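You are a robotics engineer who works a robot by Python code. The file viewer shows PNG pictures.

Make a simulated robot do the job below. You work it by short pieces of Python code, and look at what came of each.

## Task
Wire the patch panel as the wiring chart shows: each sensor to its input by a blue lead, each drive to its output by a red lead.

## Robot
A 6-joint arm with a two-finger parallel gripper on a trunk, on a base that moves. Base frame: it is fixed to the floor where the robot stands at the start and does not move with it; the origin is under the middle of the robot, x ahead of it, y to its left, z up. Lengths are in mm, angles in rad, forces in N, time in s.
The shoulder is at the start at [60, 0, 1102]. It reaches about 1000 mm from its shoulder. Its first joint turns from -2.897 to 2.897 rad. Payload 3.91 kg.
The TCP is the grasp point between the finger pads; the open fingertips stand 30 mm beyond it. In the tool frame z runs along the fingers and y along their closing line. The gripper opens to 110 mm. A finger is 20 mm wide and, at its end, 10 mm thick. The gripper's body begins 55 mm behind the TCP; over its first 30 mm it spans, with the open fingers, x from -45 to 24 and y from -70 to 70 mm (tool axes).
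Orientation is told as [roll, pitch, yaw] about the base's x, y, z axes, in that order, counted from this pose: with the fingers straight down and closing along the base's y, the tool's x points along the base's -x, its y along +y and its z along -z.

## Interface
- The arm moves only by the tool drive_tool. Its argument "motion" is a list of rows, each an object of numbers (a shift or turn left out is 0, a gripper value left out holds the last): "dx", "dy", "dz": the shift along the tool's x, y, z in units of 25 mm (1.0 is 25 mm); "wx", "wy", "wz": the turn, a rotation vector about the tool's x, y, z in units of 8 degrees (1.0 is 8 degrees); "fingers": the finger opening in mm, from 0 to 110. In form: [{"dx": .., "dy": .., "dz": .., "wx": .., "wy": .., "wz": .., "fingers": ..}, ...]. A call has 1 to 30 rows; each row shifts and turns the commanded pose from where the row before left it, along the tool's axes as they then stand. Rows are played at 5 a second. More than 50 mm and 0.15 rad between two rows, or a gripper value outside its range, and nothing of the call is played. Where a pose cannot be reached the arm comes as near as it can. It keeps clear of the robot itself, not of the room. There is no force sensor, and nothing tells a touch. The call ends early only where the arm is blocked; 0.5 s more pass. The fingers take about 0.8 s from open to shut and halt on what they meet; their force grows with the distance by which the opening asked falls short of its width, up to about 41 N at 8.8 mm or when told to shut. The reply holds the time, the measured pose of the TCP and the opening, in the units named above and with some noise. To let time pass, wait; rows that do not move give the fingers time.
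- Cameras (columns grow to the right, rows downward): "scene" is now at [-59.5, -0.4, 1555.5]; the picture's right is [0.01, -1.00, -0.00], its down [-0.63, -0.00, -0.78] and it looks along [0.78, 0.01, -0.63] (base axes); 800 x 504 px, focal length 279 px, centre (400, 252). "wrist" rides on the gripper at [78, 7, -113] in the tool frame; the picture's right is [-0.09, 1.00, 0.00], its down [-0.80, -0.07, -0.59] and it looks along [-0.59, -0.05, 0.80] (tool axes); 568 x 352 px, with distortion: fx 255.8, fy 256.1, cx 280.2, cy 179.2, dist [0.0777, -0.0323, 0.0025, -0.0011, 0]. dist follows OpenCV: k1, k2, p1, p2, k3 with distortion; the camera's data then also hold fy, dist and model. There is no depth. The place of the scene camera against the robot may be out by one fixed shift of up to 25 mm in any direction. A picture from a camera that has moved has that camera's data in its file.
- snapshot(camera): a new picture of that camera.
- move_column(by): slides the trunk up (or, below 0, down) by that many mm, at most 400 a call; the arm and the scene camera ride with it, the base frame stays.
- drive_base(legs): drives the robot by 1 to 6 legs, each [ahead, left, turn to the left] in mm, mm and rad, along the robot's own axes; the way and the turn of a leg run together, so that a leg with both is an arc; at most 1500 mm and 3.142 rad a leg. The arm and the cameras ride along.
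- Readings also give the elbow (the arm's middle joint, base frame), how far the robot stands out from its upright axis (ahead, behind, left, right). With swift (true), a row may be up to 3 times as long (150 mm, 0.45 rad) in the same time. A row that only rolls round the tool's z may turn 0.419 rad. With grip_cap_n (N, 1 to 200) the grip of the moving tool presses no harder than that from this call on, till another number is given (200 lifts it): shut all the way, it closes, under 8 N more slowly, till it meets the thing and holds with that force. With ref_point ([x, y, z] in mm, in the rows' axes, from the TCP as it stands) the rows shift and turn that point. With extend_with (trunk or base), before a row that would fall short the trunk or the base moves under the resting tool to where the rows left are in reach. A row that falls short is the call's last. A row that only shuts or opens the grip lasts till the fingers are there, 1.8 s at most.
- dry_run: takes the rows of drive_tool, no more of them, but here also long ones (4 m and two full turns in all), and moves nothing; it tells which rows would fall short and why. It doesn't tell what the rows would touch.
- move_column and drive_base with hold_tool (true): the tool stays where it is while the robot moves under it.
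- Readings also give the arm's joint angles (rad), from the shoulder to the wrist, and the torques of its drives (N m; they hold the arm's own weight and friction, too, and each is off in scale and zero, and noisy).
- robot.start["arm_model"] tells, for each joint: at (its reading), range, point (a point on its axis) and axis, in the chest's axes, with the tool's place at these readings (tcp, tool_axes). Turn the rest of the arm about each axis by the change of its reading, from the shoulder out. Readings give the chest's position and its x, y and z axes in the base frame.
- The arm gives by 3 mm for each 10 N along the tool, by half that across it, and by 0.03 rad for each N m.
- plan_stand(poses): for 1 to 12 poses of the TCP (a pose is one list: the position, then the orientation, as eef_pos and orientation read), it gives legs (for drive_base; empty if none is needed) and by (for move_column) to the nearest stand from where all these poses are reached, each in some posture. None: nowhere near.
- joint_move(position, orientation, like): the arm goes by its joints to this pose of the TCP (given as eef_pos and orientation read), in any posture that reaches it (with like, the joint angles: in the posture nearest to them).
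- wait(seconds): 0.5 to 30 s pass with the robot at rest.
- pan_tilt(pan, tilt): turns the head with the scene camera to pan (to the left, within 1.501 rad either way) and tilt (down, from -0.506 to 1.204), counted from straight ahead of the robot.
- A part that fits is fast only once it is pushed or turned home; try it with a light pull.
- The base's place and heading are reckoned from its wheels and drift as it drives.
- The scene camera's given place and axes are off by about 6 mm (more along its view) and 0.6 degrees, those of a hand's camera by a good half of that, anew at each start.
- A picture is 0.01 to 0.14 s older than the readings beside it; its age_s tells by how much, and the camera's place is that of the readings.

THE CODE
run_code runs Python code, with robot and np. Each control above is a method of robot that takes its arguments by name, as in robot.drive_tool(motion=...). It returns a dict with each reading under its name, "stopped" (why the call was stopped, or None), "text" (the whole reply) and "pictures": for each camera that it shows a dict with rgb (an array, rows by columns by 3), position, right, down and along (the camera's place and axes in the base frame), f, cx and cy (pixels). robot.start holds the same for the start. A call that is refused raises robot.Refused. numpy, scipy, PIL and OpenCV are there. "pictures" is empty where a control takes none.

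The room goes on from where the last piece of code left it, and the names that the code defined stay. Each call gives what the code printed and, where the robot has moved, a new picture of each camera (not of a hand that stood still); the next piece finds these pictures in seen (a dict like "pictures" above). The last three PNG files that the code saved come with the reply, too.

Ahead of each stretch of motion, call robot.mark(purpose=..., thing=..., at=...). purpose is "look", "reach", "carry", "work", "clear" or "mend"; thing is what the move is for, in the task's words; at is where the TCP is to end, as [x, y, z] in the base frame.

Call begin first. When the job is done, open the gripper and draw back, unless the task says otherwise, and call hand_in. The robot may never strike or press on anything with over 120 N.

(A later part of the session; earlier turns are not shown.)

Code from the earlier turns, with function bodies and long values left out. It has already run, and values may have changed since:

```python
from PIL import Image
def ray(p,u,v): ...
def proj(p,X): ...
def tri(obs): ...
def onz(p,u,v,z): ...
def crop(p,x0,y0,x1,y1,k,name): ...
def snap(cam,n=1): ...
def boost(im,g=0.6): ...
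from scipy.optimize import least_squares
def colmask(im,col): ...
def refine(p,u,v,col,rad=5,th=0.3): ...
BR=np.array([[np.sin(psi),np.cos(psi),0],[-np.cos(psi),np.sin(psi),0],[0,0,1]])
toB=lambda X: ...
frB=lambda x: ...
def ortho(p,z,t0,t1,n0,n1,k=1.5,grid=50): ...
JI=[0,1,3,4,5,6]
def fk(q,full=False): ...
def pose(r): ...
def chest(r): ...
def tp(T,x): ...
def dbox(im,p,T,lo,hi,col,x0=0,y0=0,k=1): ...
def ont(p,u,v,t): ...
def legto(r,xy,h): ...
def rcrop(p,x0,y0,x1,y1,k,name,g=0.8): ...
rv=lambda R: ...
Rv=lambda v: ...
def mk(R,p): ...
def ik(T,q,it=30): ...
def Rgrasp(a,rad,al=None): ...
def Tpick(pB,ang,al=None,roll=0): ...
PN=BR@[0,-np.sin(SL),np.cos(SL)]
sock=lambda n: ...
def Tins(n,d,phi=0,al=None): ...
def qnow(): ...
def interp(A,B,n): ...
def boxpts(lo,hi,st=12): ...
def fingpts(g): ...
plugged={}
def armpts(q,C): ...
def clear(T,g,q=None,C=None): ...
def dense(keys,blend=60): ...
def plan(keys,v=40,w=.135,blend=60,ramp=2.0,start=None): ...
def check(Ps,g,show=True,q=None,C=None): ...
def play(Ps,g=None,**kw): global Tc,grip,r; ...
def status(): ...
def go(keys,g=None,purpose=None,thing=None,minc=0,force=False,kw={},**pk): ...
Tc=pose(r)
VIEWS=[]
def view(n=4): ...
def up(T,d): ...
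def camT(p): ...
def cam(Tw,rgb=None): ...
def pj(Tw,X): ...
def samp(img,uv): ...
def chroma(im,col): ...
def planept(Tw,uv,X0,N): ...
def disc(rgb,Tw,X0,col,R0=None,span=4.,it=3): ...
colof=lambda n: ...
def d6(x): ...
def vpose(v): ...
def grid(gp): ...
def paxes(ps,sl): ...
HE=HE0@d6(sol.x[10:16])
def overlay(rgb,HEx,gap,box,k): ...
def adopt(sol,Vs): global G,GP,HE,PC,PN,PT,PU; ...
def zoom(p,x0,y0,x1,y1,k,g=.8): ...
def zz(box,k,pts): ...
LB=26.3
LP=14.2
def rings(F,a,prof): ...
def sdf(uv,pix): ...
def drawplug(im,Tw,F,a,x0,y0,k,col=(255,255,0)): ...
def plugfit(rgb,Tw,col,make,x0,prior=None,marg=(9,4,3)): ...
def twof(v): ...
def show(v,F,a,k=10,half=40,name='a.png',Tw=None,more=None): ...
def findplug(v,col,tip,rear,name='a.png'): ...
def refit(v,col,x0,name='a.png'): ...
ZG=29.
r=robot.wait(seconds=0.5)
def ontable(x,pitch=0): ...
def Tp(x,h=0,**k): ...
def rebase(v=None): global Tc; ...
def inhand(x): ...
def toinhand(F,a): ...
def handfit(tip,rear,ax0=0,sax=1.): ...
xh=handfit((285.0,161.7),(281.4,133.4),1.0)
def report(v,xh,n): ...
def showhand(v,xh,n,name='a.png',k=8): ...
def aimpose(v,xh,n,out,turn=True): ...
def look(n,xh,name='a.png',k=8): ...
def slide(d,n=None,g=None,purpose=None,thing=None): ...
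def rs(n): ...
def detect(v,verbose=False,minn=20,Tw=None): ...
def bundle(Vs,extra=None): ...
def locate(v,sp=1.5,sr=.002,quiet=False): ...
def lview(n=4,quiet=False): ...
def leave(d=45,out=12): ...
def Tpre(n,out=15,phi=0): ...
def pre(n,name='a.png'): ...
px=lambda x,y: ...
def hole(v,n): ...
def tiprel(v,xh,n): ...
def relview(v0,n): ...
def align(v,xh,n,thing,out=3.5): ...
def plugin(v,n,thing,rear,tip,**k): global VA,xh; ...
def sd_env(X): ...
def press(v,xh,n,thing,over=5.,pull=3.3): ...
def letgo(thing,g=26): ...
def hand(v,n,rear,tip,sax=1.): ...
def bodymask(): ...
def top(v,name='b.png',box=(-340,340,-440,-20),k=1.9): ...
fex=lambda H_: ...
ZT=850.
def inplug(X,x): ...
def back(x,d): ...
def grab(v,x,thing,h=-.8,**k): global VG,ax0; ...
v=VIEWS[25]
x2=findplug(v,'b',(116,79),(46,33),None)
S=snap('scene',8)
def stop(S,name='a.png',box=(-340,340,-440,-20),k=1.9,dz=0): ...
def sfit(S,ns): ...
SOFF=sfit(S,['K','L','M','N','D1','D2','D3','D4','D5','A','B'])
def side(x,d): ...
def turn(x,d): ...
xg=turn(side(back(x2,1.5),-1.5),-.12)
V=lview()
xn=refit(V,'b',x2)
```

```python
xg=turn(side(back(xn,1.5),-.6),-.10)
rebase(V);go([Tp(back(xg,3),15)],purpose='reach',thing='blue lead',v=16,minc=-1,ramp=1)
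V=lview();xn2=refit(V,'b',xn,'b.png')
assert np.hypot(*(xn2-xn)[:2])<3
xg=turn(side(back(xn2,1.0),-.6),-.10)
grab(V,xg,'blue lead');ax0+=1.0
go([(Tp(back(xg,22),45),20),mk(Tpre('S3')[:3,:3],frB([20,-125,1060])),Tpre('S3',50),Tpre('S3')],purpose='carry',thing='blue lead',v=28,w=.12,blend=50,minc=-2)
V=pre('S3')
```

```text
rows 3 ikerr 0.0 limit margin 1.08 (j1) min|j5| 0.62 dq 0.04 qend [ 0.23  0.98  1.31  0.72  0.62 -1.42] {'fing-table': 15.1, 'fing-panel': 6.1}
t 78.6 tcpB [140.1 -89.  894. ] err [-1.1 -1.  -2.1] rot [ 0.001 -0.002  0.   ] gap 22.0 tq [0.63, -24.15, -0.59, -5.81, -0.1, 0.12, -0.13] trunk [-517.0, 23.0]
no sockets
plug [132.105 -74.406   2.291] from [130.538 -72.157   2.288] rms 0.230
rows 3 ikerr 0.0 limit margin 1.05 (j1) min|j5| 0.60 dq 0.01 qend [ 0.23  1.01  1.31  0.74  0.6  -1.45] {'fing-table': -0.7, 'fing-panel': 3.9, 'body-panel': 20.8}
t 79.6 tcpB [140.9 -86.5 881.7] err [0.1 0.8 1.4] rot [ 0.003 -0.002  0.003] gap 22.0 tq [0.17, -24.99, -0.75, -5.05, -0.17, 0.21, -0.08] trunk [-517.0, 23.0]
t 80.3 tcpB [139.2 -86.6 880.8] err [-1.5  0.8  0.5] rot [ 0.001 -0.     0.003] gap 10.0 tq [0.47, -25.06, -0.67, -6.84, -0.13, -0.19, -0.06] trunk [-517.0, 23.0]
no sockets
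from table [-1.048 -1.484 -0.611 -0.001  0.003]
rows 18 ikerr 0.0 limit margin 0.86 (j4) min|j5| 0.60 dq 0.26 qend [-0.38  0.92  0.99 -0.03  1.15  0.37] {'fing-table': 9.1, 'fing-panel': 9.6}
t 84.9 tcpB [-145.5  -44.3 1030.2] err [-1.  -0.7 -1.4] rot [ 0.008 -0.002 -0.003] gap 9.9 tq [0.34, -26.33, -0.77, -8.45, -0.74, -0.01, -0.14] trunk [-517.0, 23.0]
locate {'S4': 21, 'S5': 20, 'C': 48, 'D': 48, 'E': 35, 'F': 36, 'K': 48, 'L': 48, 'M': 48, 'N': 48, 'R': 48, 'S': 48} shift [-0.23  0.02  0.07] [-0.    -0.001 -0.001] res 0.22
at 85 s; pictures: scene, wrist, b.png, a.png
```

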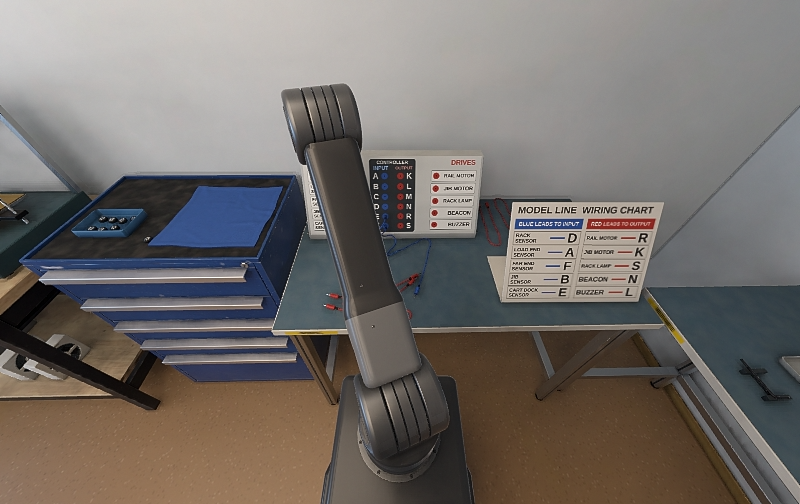

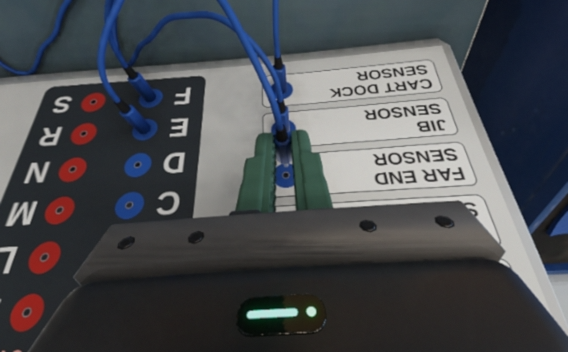

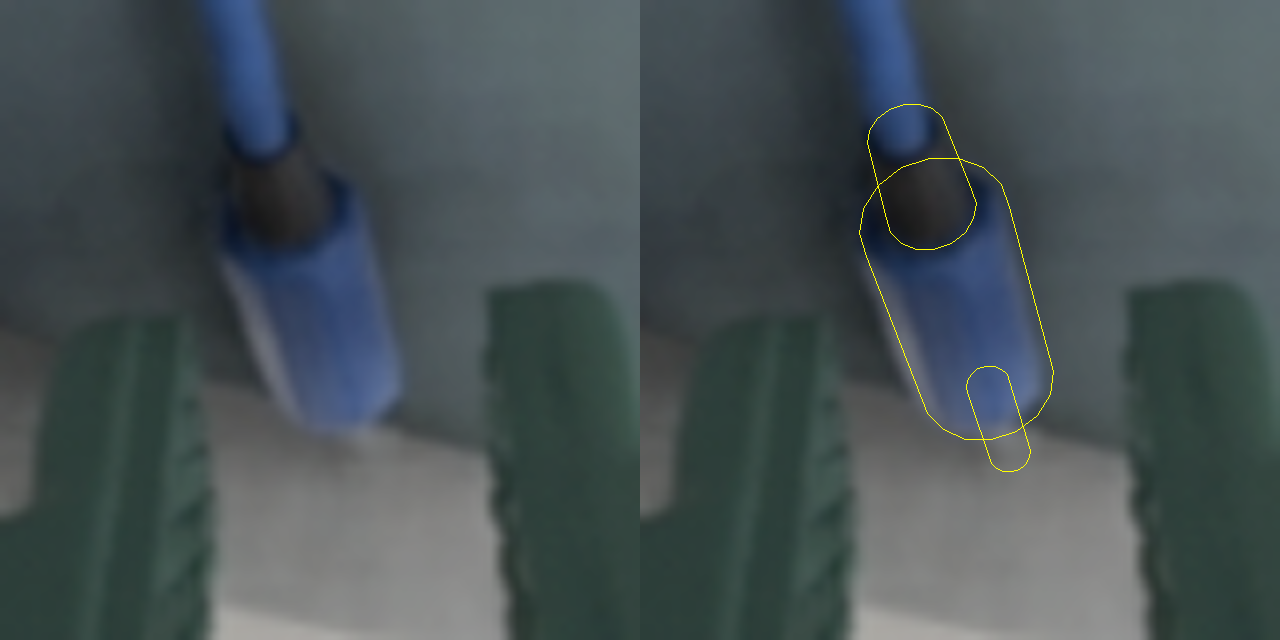

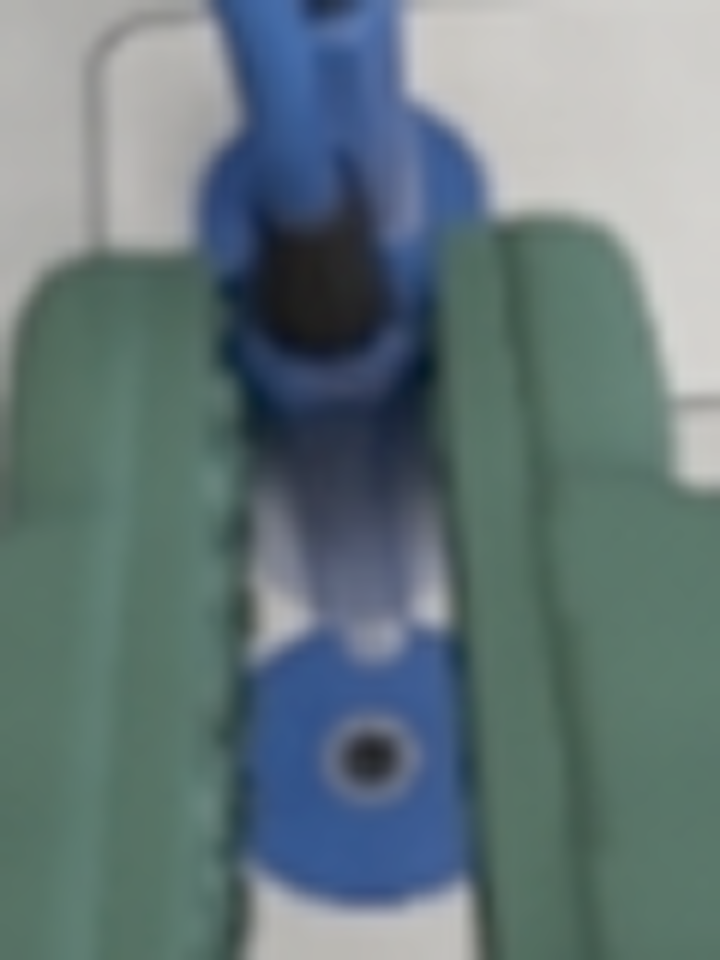

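```python
def handfit(tip,rear,ax0=0,sax=1.5):
    def f(x):
        F,a=inhand(x);uv=pj(HE,np.array([F+a*(LP-2),F-a*LB]))
        return np.r_[(uv-[tip,rear]).ravel()/.3,(x[0]-ax0)/1.5,(x[1]-a_c(x)+.15)/.45,x[2]/2,x[3]/.1,x[4]/.05]
    a_c=lambda x:np.tan(x[3])*(x[0]+3.5)   # height at the middle of the pads' contact
    so=least_squares(f,np.zeros(5),x_scale='jac');print('in hand',so.x,so.fun[:6].round(1));return so.x
ax0=2.0
ok=plugin(V,'S3','blue lead',(325,355),(372,668))
S=snap('scene',8);stop(S,'c.png')
```

```text
in hand [ 2.467 -0.205 -0.45  -0.021  0.006] [-0.   0.   0.  -0.1  0.3  0.2]
hole [285.429 174.709] model [285.456 174.798] contrast 57
tip rel. socket (t,u,out) [-0.95 -1.36 12.39] axis [-0.005 -0.018 -1.   ]
rows 3 ikerr 0.0 limit margin 0.87 (j4) min|j5| 1.13 dq 0.01 qend [-0.38  0.94  0.98 -0.05  1.13  0.37] {}
t 86.1 tcpB [-143.5  -35.1 1025.8] err [ 1.5  1.  -1.6] rot [ 0.002 -0.001 -0.   ] gap 9.9 tq [-0.25, -26.18, -0.61, -8.79, -0.9, 0.06, -0.07] trunk [-517.0, 23.0]
aligned [1.44 0.14 2.76] (['S4', 'S5', 'C', 'D', 'E', 'F', 'K', 'L', 'M', 'N', 'R', 'S'], 0.14)
off axis
at 86 s; pictures: scene, wrist, a.png, c.png
```

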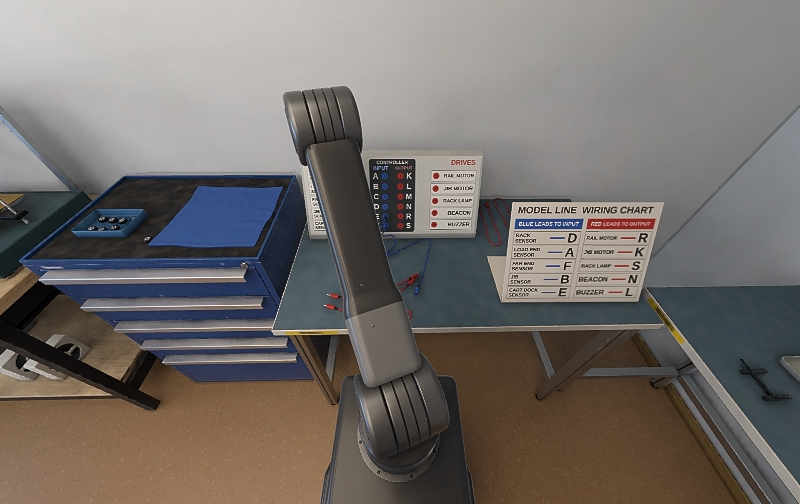

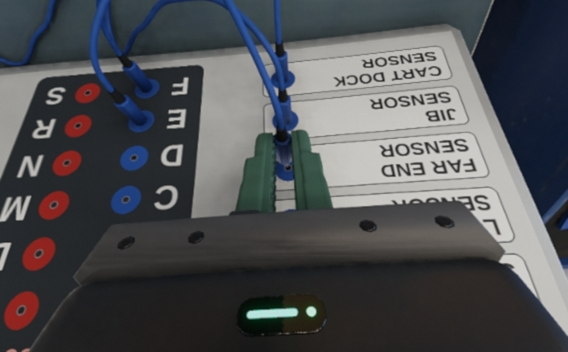

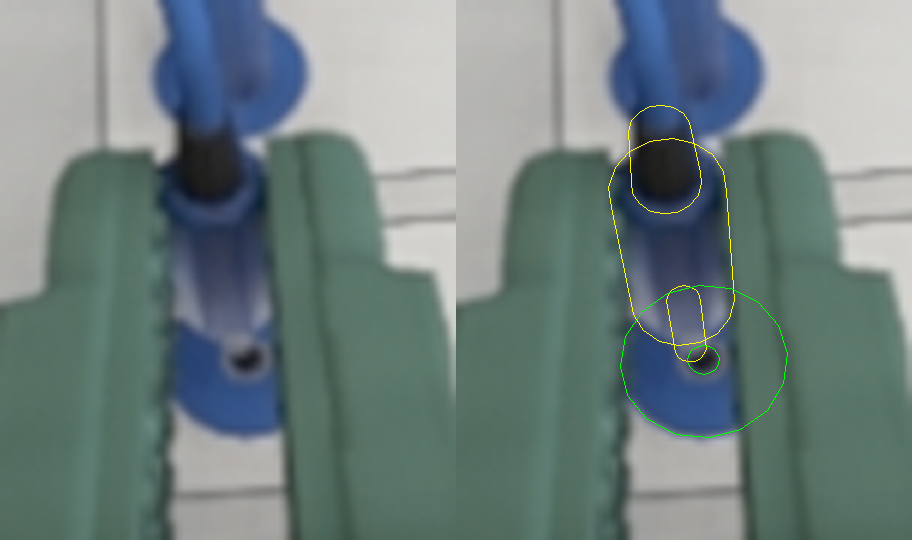

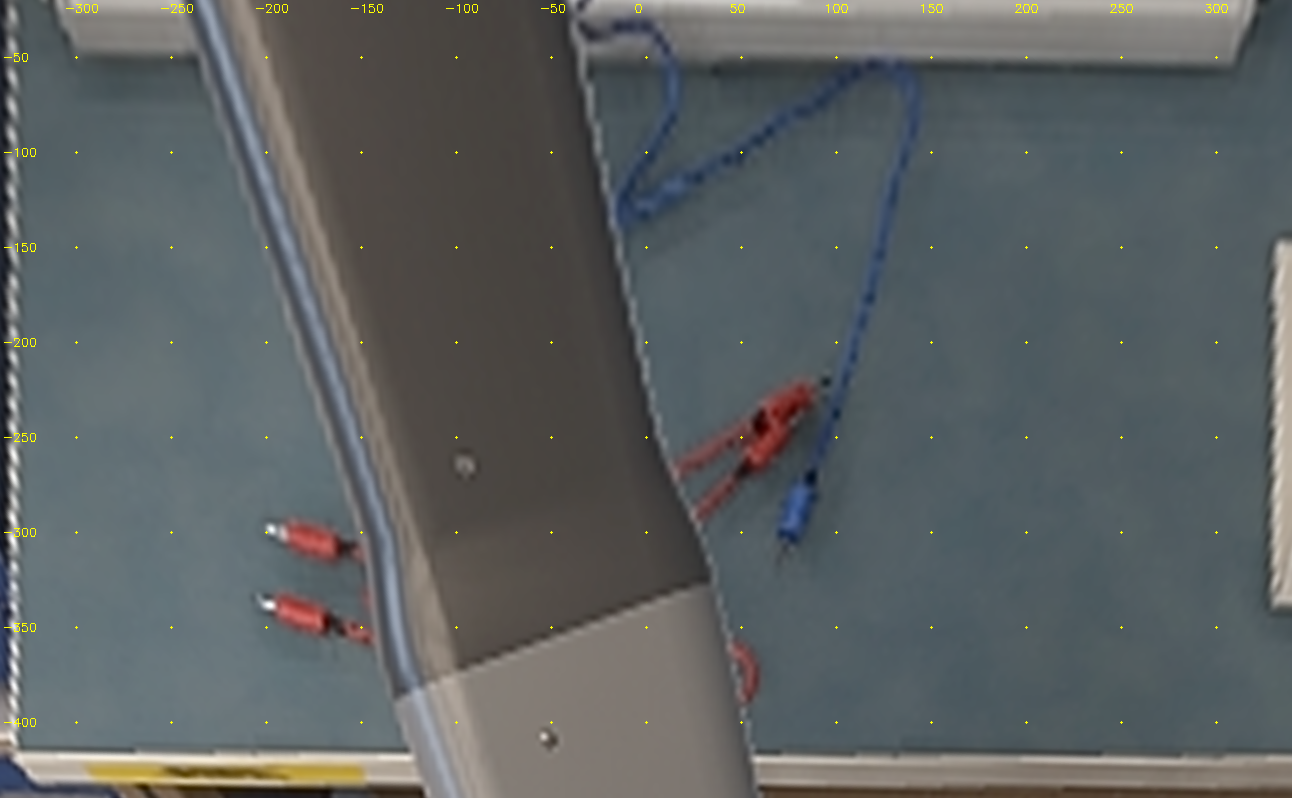

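```python
def finish(n,thing,e,**k):
    global VA
    for i in range(3):
        if np.hypot(*e[:2])<.9: break
        VA,e=align(VA,xh,n,thing,out=min(2.,max(e[2],1.5)))
    else: print('off axis');return False
    ok=press(VA,xh,n,thing,**k)
    if ok: plugged[n]=1
    return ok
def plugin(v,n,thing,rear,tip,**k):
    global xh,VA
    xh=hand(v,n,rear,tip);VA,e=align(v,xh,n,thing,4.);return finish(n,thing,e,**k)
ok=finish('S3','blue lead',tiprel(VA,xh,'S3'))
```

```text
rows 1 ikerr 0.0 limit margin 0.88 (j4) min|j5| 1.12 dq 0.01 qend [-0.38  0.94  0.97 -0.05  1.13  0.37] {'fing-panel': 24.0}
t 86.8 tcpB [-145.2  -36.1 1025.4] err [-0.2 -1.4 -1.4] rot [ 0.002 -0.001 -0.001] gap 9.9 tq [-0.04, -26.08, -0.83, -8.34, -0.92, -0.06, -0.07] trunk [-517.0, 23.0]
aligned [ 0.06 -0.21  1.42] (['S4', 'S5', 'C', 'D', 'E', 'F', 'K', 'L', 'M', 'N', 'R', 'S'], 0.08)
pressed [ -0.2    0.52 -14.14] (['S4', 'C'], 0.05) dtq [ 1.1  1.7  0.3 -1.8 -0.1 -1.8 -0.1]
pulled 8.4 [  0.01   0.01 -14.3 ] dtq [-0.6  0.3  0.   3.2  0.6  2.1  0. ]
HOLDS
at 89 s; pictures: scene, wrist, a.png, b.png
```

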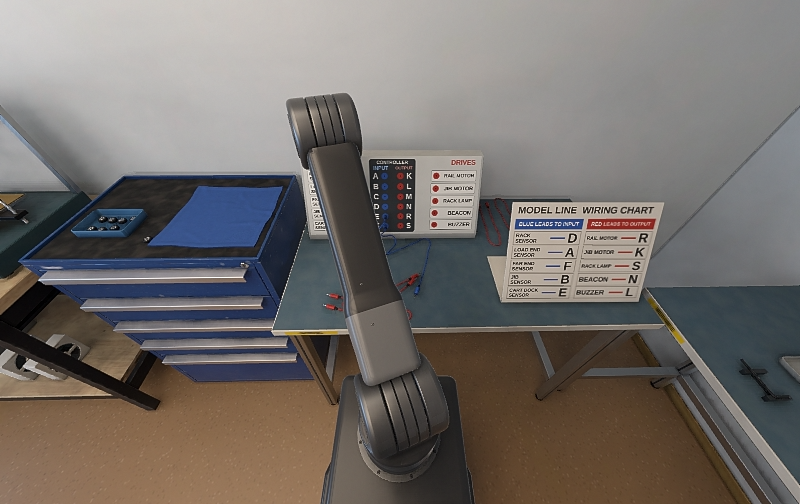

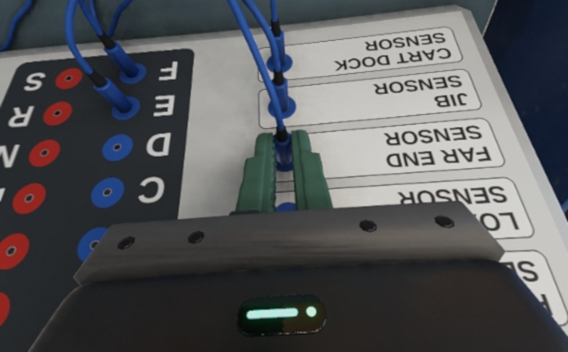

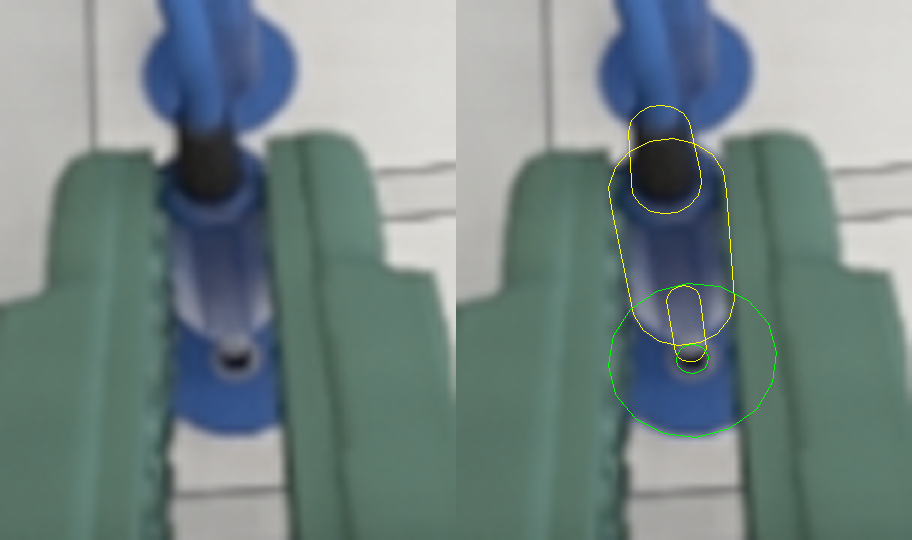

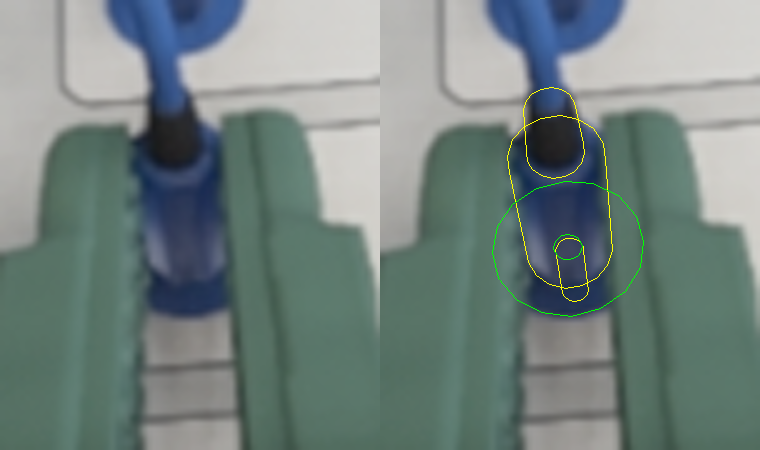

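```python
def press(v,xh,n,thing,over=5.):
    rebase(v);tq0=np.array(r['joint torques']);A=aimpose(v,xh,n,1.,False);B=aimpose(v,xh,n,-LP-over,False)
    Ps=([A] if tiprel(v,xh,n)[2]>1.6 else [])+interp(A,B,5);robot.mark(purpose='work',thing=thing,at=[float(x) for x in B[:3,3]]);play(Ps)
    Fp=force(tq0)
    v2=relview(v,n);e=tiprel(v2,xh,n);print('pressed',e.round(2),v2.get('info'),'N %.1f'%Fp)
    showhand(v2,xh,n,'b.png',5)
    if e[2]>-12.3: print('NOT HOME');return False
    d=float(np.clip(.3*Fp+4.1,6,9.5));T=mk(Tc[:3,:3],Tc[:3,3]+PN*d);play(interp(Tc,T,2))
    v3=relview(v,n);e3=tiprel(v3,xh,n);print('pulled %.1f'%d,e3.round(2),'N %.1f'%force(tq0),v3.get('info'))
    ok=e3[2]-e[2]<1.3;print('HOLDS' if ok else 'LOOSE');return ok
def force(tq0):
    """push along the socket's axis, from the wrist and elbow drives"""
    C=chest(r);F,ax,pt=fk(qnow(),True);p_=tp(F,[0,0,ZG])[0];lever=np.cross(ax,p_-pt)@(C[:3,:3].T@-PN)/1000
    dt=(np.array(r['joint torques'])-tq0)[JI];w=np.array([.02,.02,.1,1,1,0])
    return float((w*lever*dt).sum()/(w*lever*lever).sum())
def Rz(yaw,tilt=0): # tool down, heading yaw in the bench frame, fingers leaning ahead by tilt
    a=BR@[np.cos(yaw),np.sin(yaw),0];return Rgrasp(a,[0,0,1],np.pi/2-tilt)
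letgo('blue lead')
go([leave(),mk(Rz(np.pi/2+.45,0),frB([-50,-215,1090]))],purpose='reach',thing='blue lead',minc=-1,blend=50)
Vm=lview();top(Vm,k=2)
```

```text
rows 9 ikerr 0.0 limit margin 0.83 (j4) min|j5| 1.10 dq 0.11 qend [-0.3   0.51  1.52  0.    1.1  -0.17] {'fing-panel': 19.0, 'fing-plugs': 8.4}
t 92.0 tcpB [ -51.6 -214.9 1091.2] err [-1.6  0.1  1.2] rot [ 0.004 -0.001 -0.002] gap 25.8 tq [0.85, -16.98, -0.55, -7.57, -0.84, 0.21, -0.08] trunk [-517.0, 23.0]
locate {'E': 20, 'F': 24, 'N': 20, 'R': 48, 'S': 48, 'D2': 48, 'D3': 48, 'D4': 48, 'D5': 48} shift [-0.05  0.25  0.55] [ 0.    -0.001 -0.   ] res 0.13
at 92 s; pictures: scene, wrist, b.png
```

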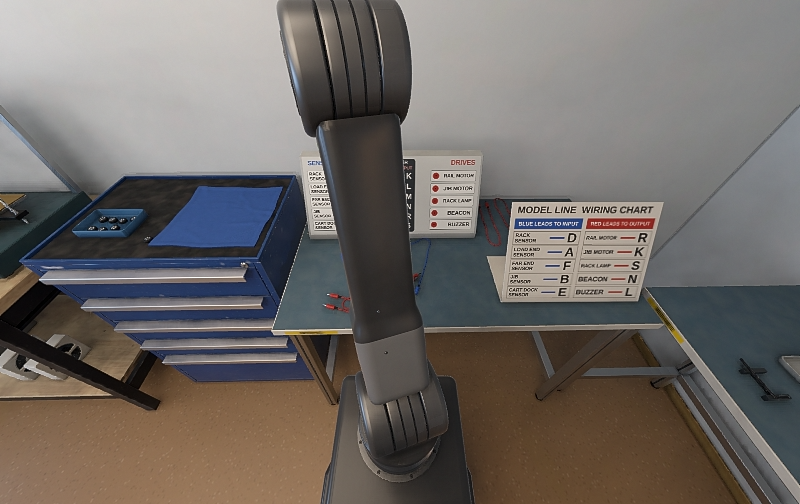

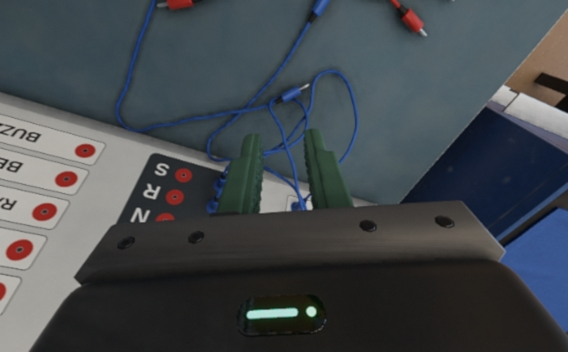

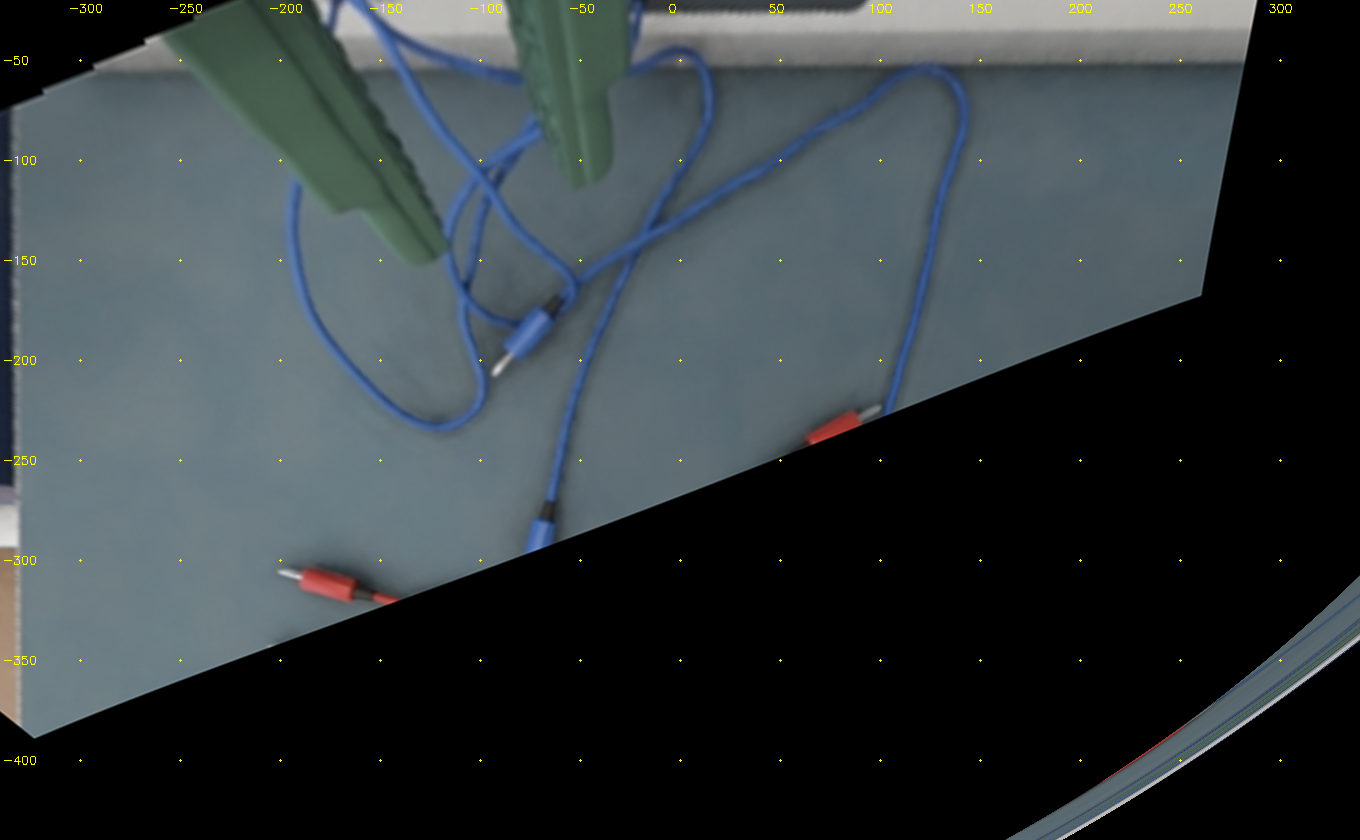

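```python
xn=np.array([79,-289,-1.85]);xg=turn(xn,-.1)
mid=mk(Rz(3.3,.25),frB([20,-250,1030]))
go([mid,Tp(xg,48)],g=23,purpose='reach',thing='blue lead',minc=-1,blend=90,w=.145)
V=lview();xn=refit(V,'b',xn)
```

```text
rows 19 ikerr 0.0 limit margin 0.07 (j5) min|j5| 0.97 dq 0.19 qend [ 0.06  0.9   1.49  0.16  1.26 -2.93] {}
t 96.7 tcpB [  82.4 -276.3  928.4] err [-1.9 -0.7 -0.7] rot [-0.003  0.003  0.005] gap 22.9 tq [0.07, -21.4, -0.69, -4.27, -0.39, 0.63, -0.08] trunk [-517.0, 23.0]
no sockets
plug [  80.592 -292.835   -1.943] from [  79.   -289.     -1.85] rms 0.185
at 97 s; pictures: scene, wrist, a.png
```

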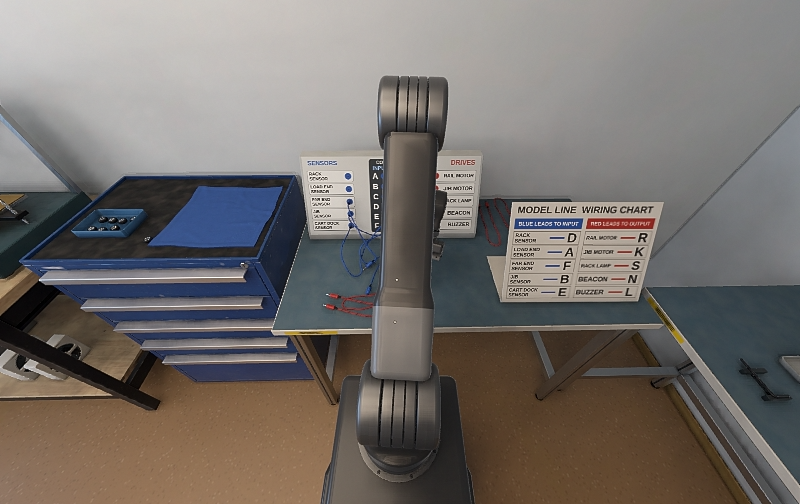

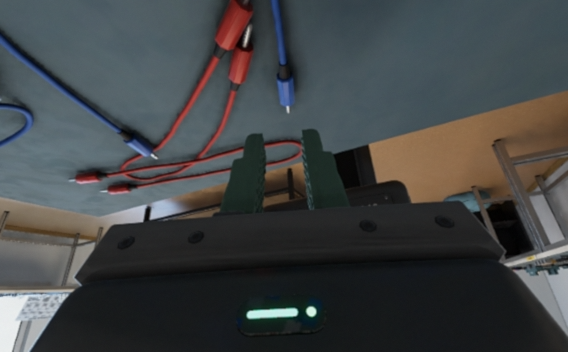

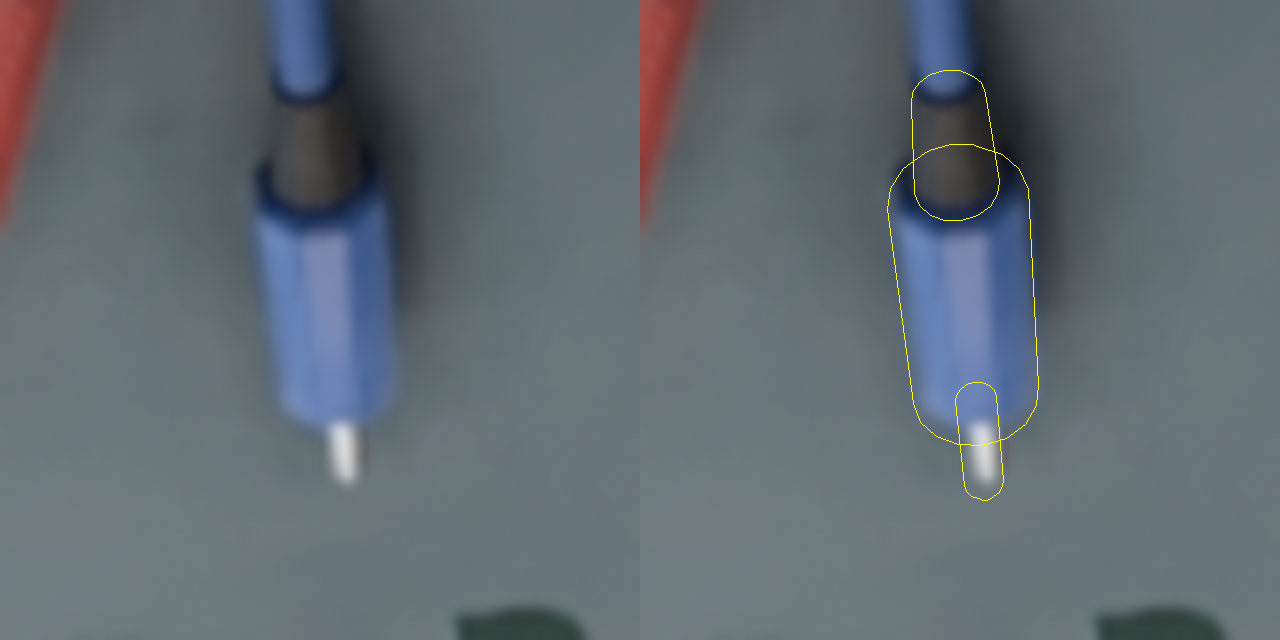

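```python
grab(V,xn,'blue lead')
go([up(Tc,70),mk(Rz(3.0,.35),frB([150,-280,1130])),mk(Rz(np.pi/2+.2,.3),frB([240,-270,1370]))],purpose='carry',thing='blue lead',v=28,w=.14,blend=100,minc=-2)
S=snap('scene',6);crop(S,300,100,520,340,4.5,'a.png')
```

```text
rows 5 ikerr 0.0 limit margin 0.05 (j5) min|j5| 1.16 dq 0.03 qend [ 0.06  0.99  1.5   0.16  1.16 -2.95] {'fing-table': -0.7}
t 98.1 tcpB [  84.7 -279.1  880.7] err [-1.1  0.3  0.4] rot [ 0.005 -0.005 -0.001] gap 22.9 tq [0.39, -22.35, -0.54, -4.02, -0.44, 0.44, -0.11] trunk [-517.0, 23.0]
t 98.8 tcpB [  85.3 -279.1  880.7] err [-0.6  0.2  0.4] rot [ 0.002 -0.007  0.001] gap 9.9 tq [-0.18, -21.86, -0.69, -3.57, -0.06, 0.38, -0.15] trunk [-517.0, 23.0]
no sockets
from table [ 0.883 -0.644  0.661 -0.007  0.001]
rows 23 ikerr 0.0 limit margin 0.05 (j5) min|j5| 1.17 dq 0.14 qend [ 0.41  0.24  1.07  0.18  1.59 -0.61] {'fing-table': 9.4}
t 103.9 tcpB [ 239.7 -273.9 1369. ] err [-0.3 -3.9 -1. ] rot [ 0.001 -0.006 -0.005] gap 9.9 tq [-0.15, -11.69, -0.85, -9.51, -0.59, -0.16, -0.08] trunk [-517.0, 23.0]
at 104 s; pictures: scene, wrist, a.png
```

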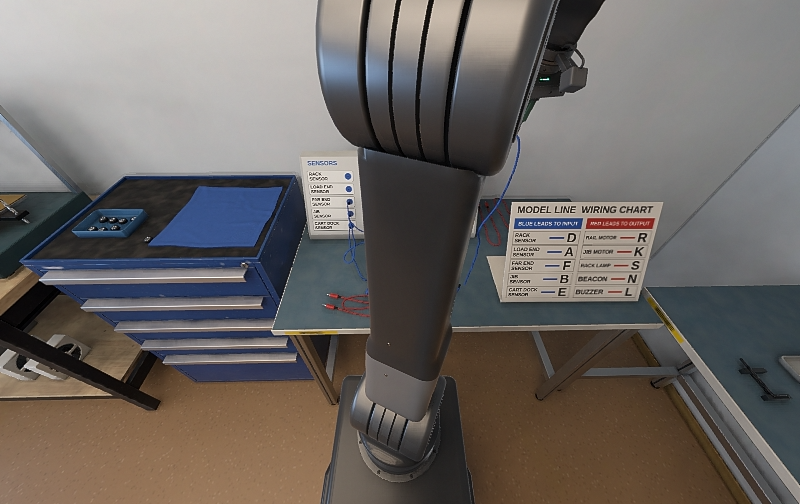

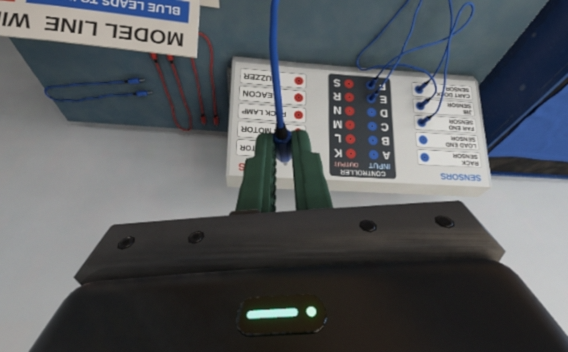

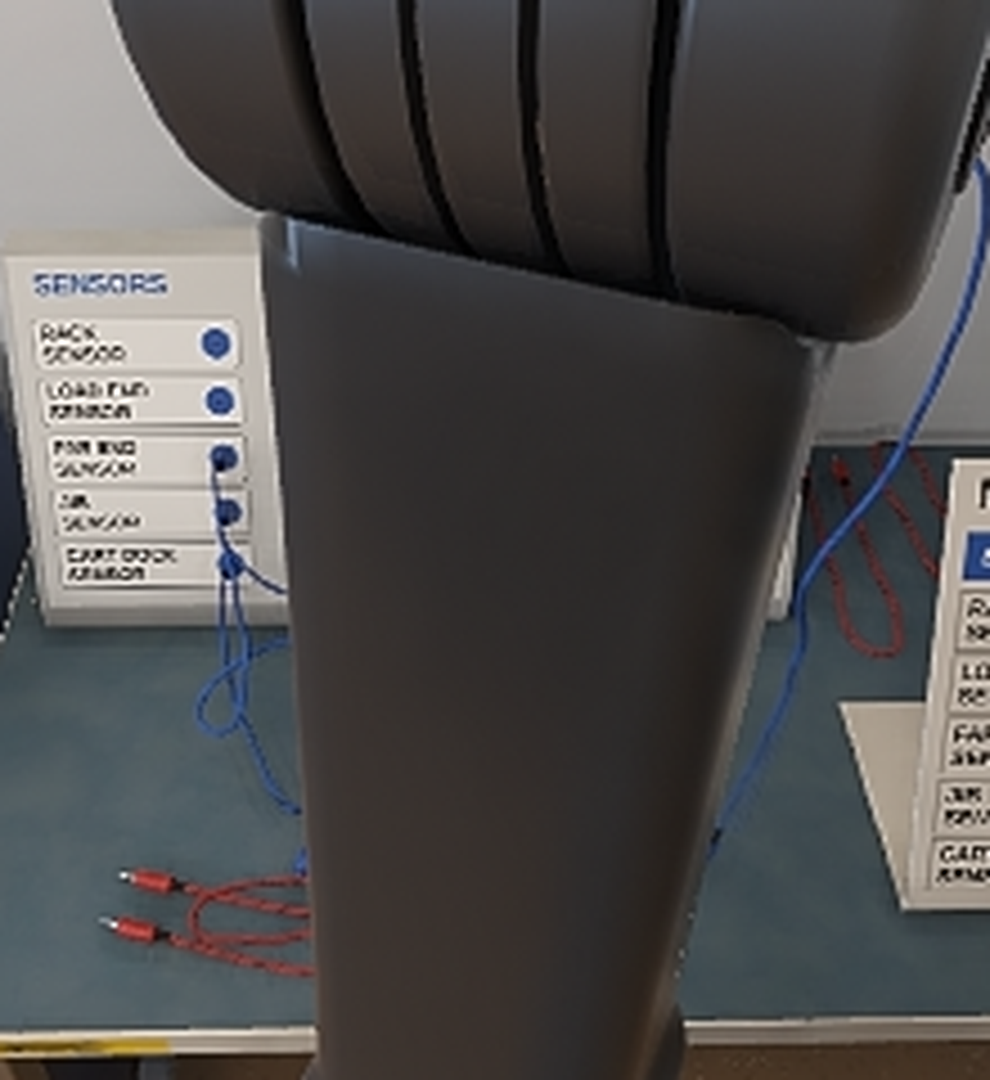

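```python
VH=lview(6);top(VH,'b.png',box=(260,800,-200,220),k=2.4)
rebase()
go([Tpre('D',110),Tpre('D')],purpose='carry',thing='blue lead',v=30,w=.13,blend=70,minc=-1)
V=pre('D')
```

```text
locate {'S1': 48, 'S2': 48, 'S3': 35, 'S4': 40, 'S5': 39, 'A': 48, 'B': 48, 'C': 48, 'D': 48, 'E': 26, 'F': 31, 'K': 48, 'L': 48, 'M': 48, 'N': 48, 'R': 48, 'S': 48, 'D3': 47, 'D4': 48, 'D5': 48} shift [-0.54  0.06 -0.07] [-0.    -0.     0.001] res 0.15
rows 20 ikerr 0.0 limit margin 0.43 (j4) min|j5| 1.01 dq 0.08 qend [-0.19  0.89  1.1  -0.02  1.06  0.17] {}
t 110.7 tcpB [ -21.4  -51.7 1014.7] err [ 0.2 -1.1  0.4] rot [-0.    -0.002 -0.001] gap 9.9 tq [0.07, -25.19, -0.57, -7.5, -0.77, -0.02, -0.11] trunk [-517.0, 23.0]
locate {'S3': 32, 'S4': 33, 'S5': 31, 'F': 31, 'N': 48, 'R': 48, 'S': 48, 'D1': 21, 'D2': 48, 'D3': 48, 'D4': 48, 'D5': 48} shift [-0.89  0.03 -0.67] [ 0.001 -0.    -0.   ] res 0.45
at 111 s; pictures: scene, wrist, b.png, a.png
```

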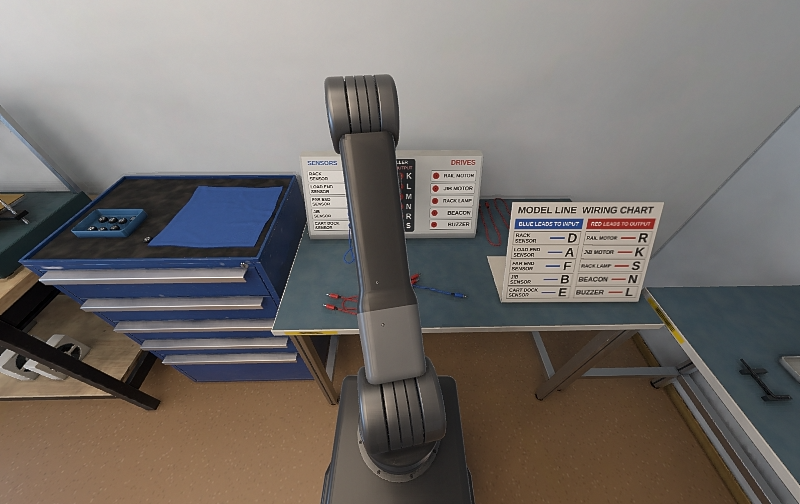

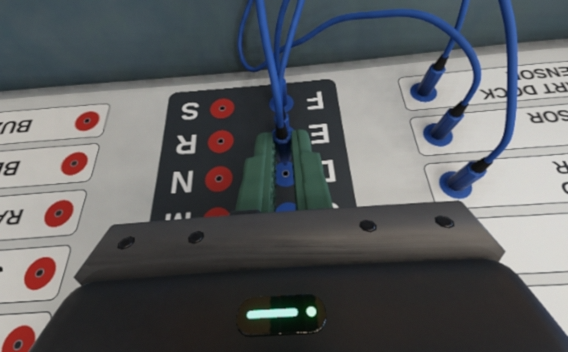

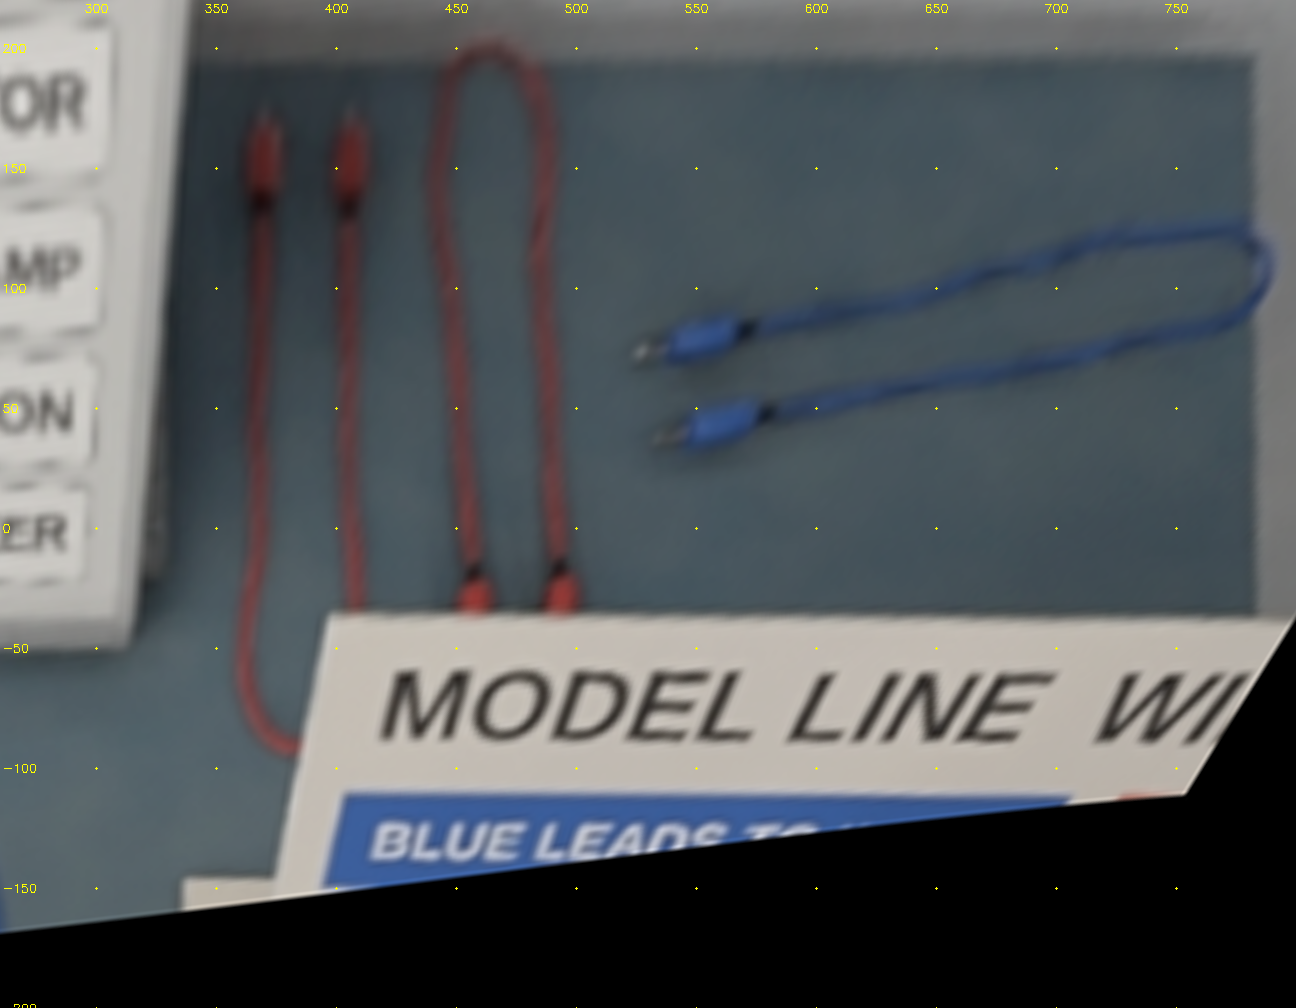

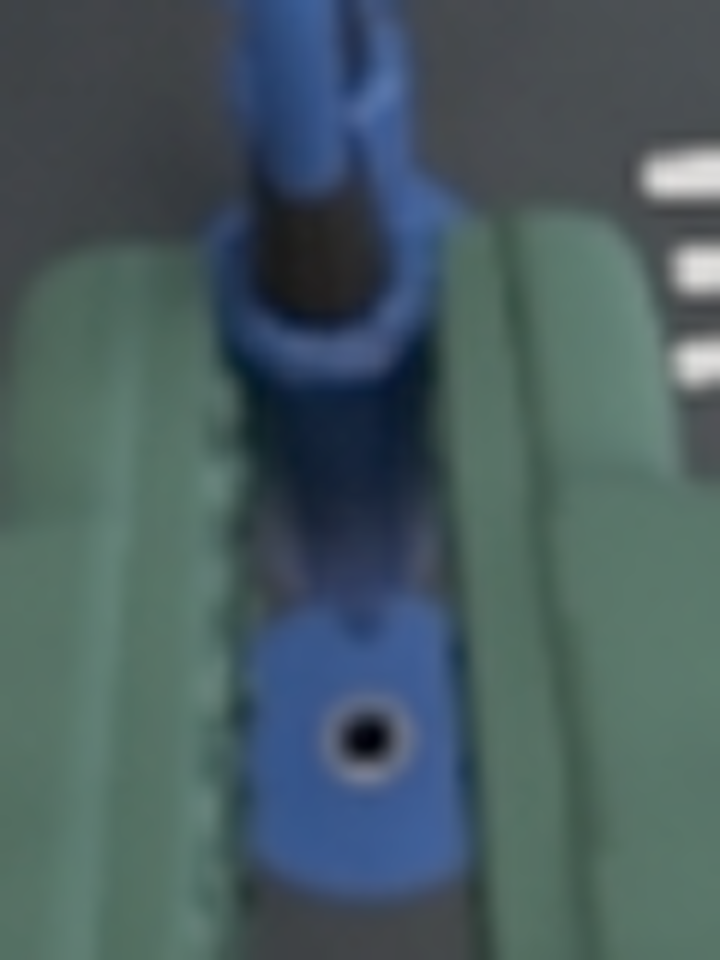

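```python
ok=plugin(V,'D','blue lead',(324,323),(365,645))
```

```text
in hand [-0.151 -0.389 -0.43  -0.024 -0.005] [ 0.   0.1  0.   0.1 -0.7 -0.3]
hole [285.112 173.014] model [285.188 173.172] contrast 74
tip rel. socket (t,u,out) [-0.8   0.02 15.57] axis [ 0.003 -0.022 -1.   ]
rows 3 ikerr 0.0 limit margin 0.96 (j4) min|j5| 1.03 dq 0.01 qend [-0.19  0.9   1.09 -0.02  1.03  0.17] {'fing-panel': 23.4}
t 111.8 tcpB [ -23.4  -40.3 1009.7] err [-1.7  0.9  0.2] rot [0.001 0.008 0.002] gap 9.9 tq [0.14, -25.8, -0.7, -7.6, -0.78, -0.02, -0.11] trunk [-517.0, 23.0]
aligned [-0.58  0.77  2.91] (['S3', 'S4', 'S5', 'F', 'N', 'R', 'S', 'D2', 'D3', 'D4', 'D5'], 0.14)
rows 1 ikerr 0.0 limit margin 0.96 (j4) min|j5| 1.03 dq 0.01 qend [-0.19  0.91  1.09 -0.02  1.03  0.17] {'fing-panel': 21.4}
t 112.2 tcpB [ -21.4  -39.1 1009.7] err [0.4 0.3 1. ] rot [ 0.003 -0.     0.002] gap 9.9 tq [0.19, -25.03, -0.68, -7.6, -0.8, -0.02, -0.1] trunk [-517.0, 23.0]
aligned [0.06 0.88 2.9 ] (['S3', 'S4', 'S5', 'F', 'M', 'N', 'R', 'S', 'D2', 'D3', 'D4', 'D5'], 0.18)
pressed [  0.03  -0.03 -14.64] (['S3', 'S4', 'M', 'N', 'R', 'S'], 0.41) N 10.3
pulled 7.2 [ -0.03   0.11 -14.46] N -3.5 (['S3', 'S4', 'S5', 'F', 'M', 'N', 'R', 'S', 'D3', 'D4', 'D5'], 0.55)
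HOLDS
at 114 s; pictures: scene, wrist, a.png, b.png
```

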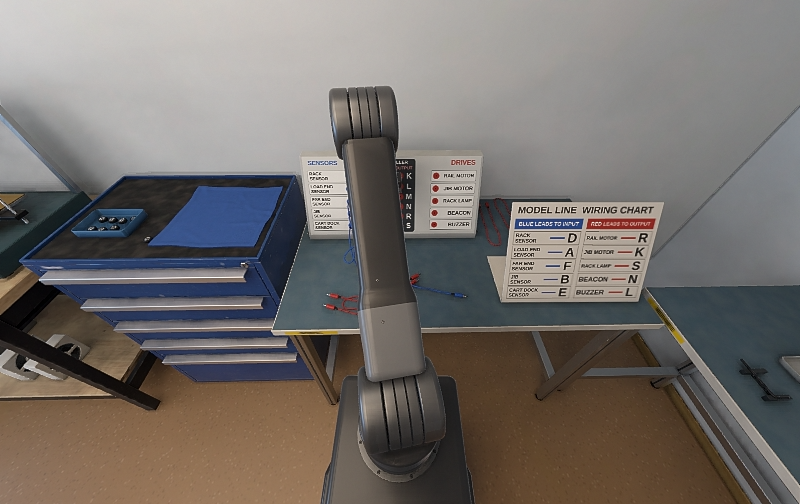

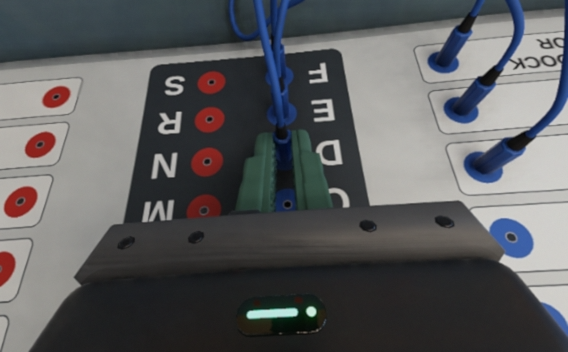

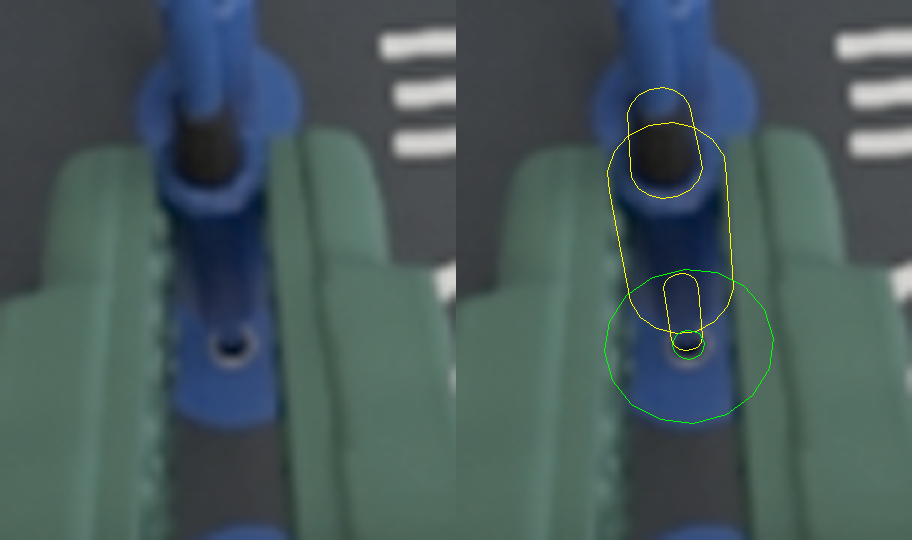

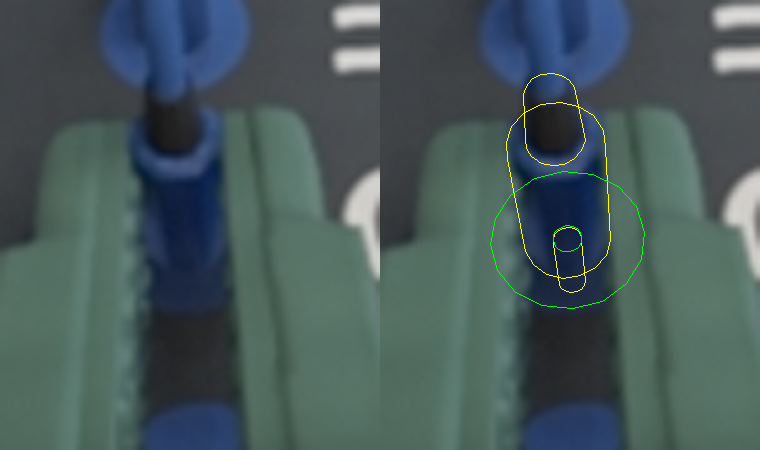

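```python
xn=findplug(VIEWS[[i for i,v in enumerate(VIEWS) if abs(toB(v['T'][:3,3])[2]-928.4)<.06 and toB(v['T'][:3,3])[0]>50][0]],'b',(157,158),(120,132),None)
xn=np.array([-71,-294,-1.8])
letgo('blue lead',24)
go([leave(),mk(Rz(3.0,.2),frB([-45,-220,1080])),up(Tp(xn,50),50),Tp(xn,50)],purpose='reach',thing='blue lead',minc=-1,blend=70,w=.145)
V=lview();xn=refit(V,'b',xn)
```

```text
plug [ -70.926 -290.974   -1.925] from [ -68.815 -290.279   -1.82 ] rms 0.222
rows 24 ikerr 0.0 limit margin 0.20 (j5) min|j5| 1.00 dq 0.16 qend [-0.27  0.88  1.5   0.25  1.24 -2.8 ] {'fing-panel': 15.7, 'fing-plugs': 7.9}
t 120.4 tcpB [ -67.3 -282.9  930.9] err [ 0.4 -3.  -0.2] rot [-0.001 -0.    -0.002] gap 23.7 tq [-0.3, -21.78, -0.58, -4.62, -0.39, 0.64, -0.1] trunk [-517.0, 23.0]
no sockets
plug [ -70.704 -293.5     -1.871] from [ -71.  -294.    -1.8] rms 0.181
at 120 s; pictures: scene, wrist, a.png
```

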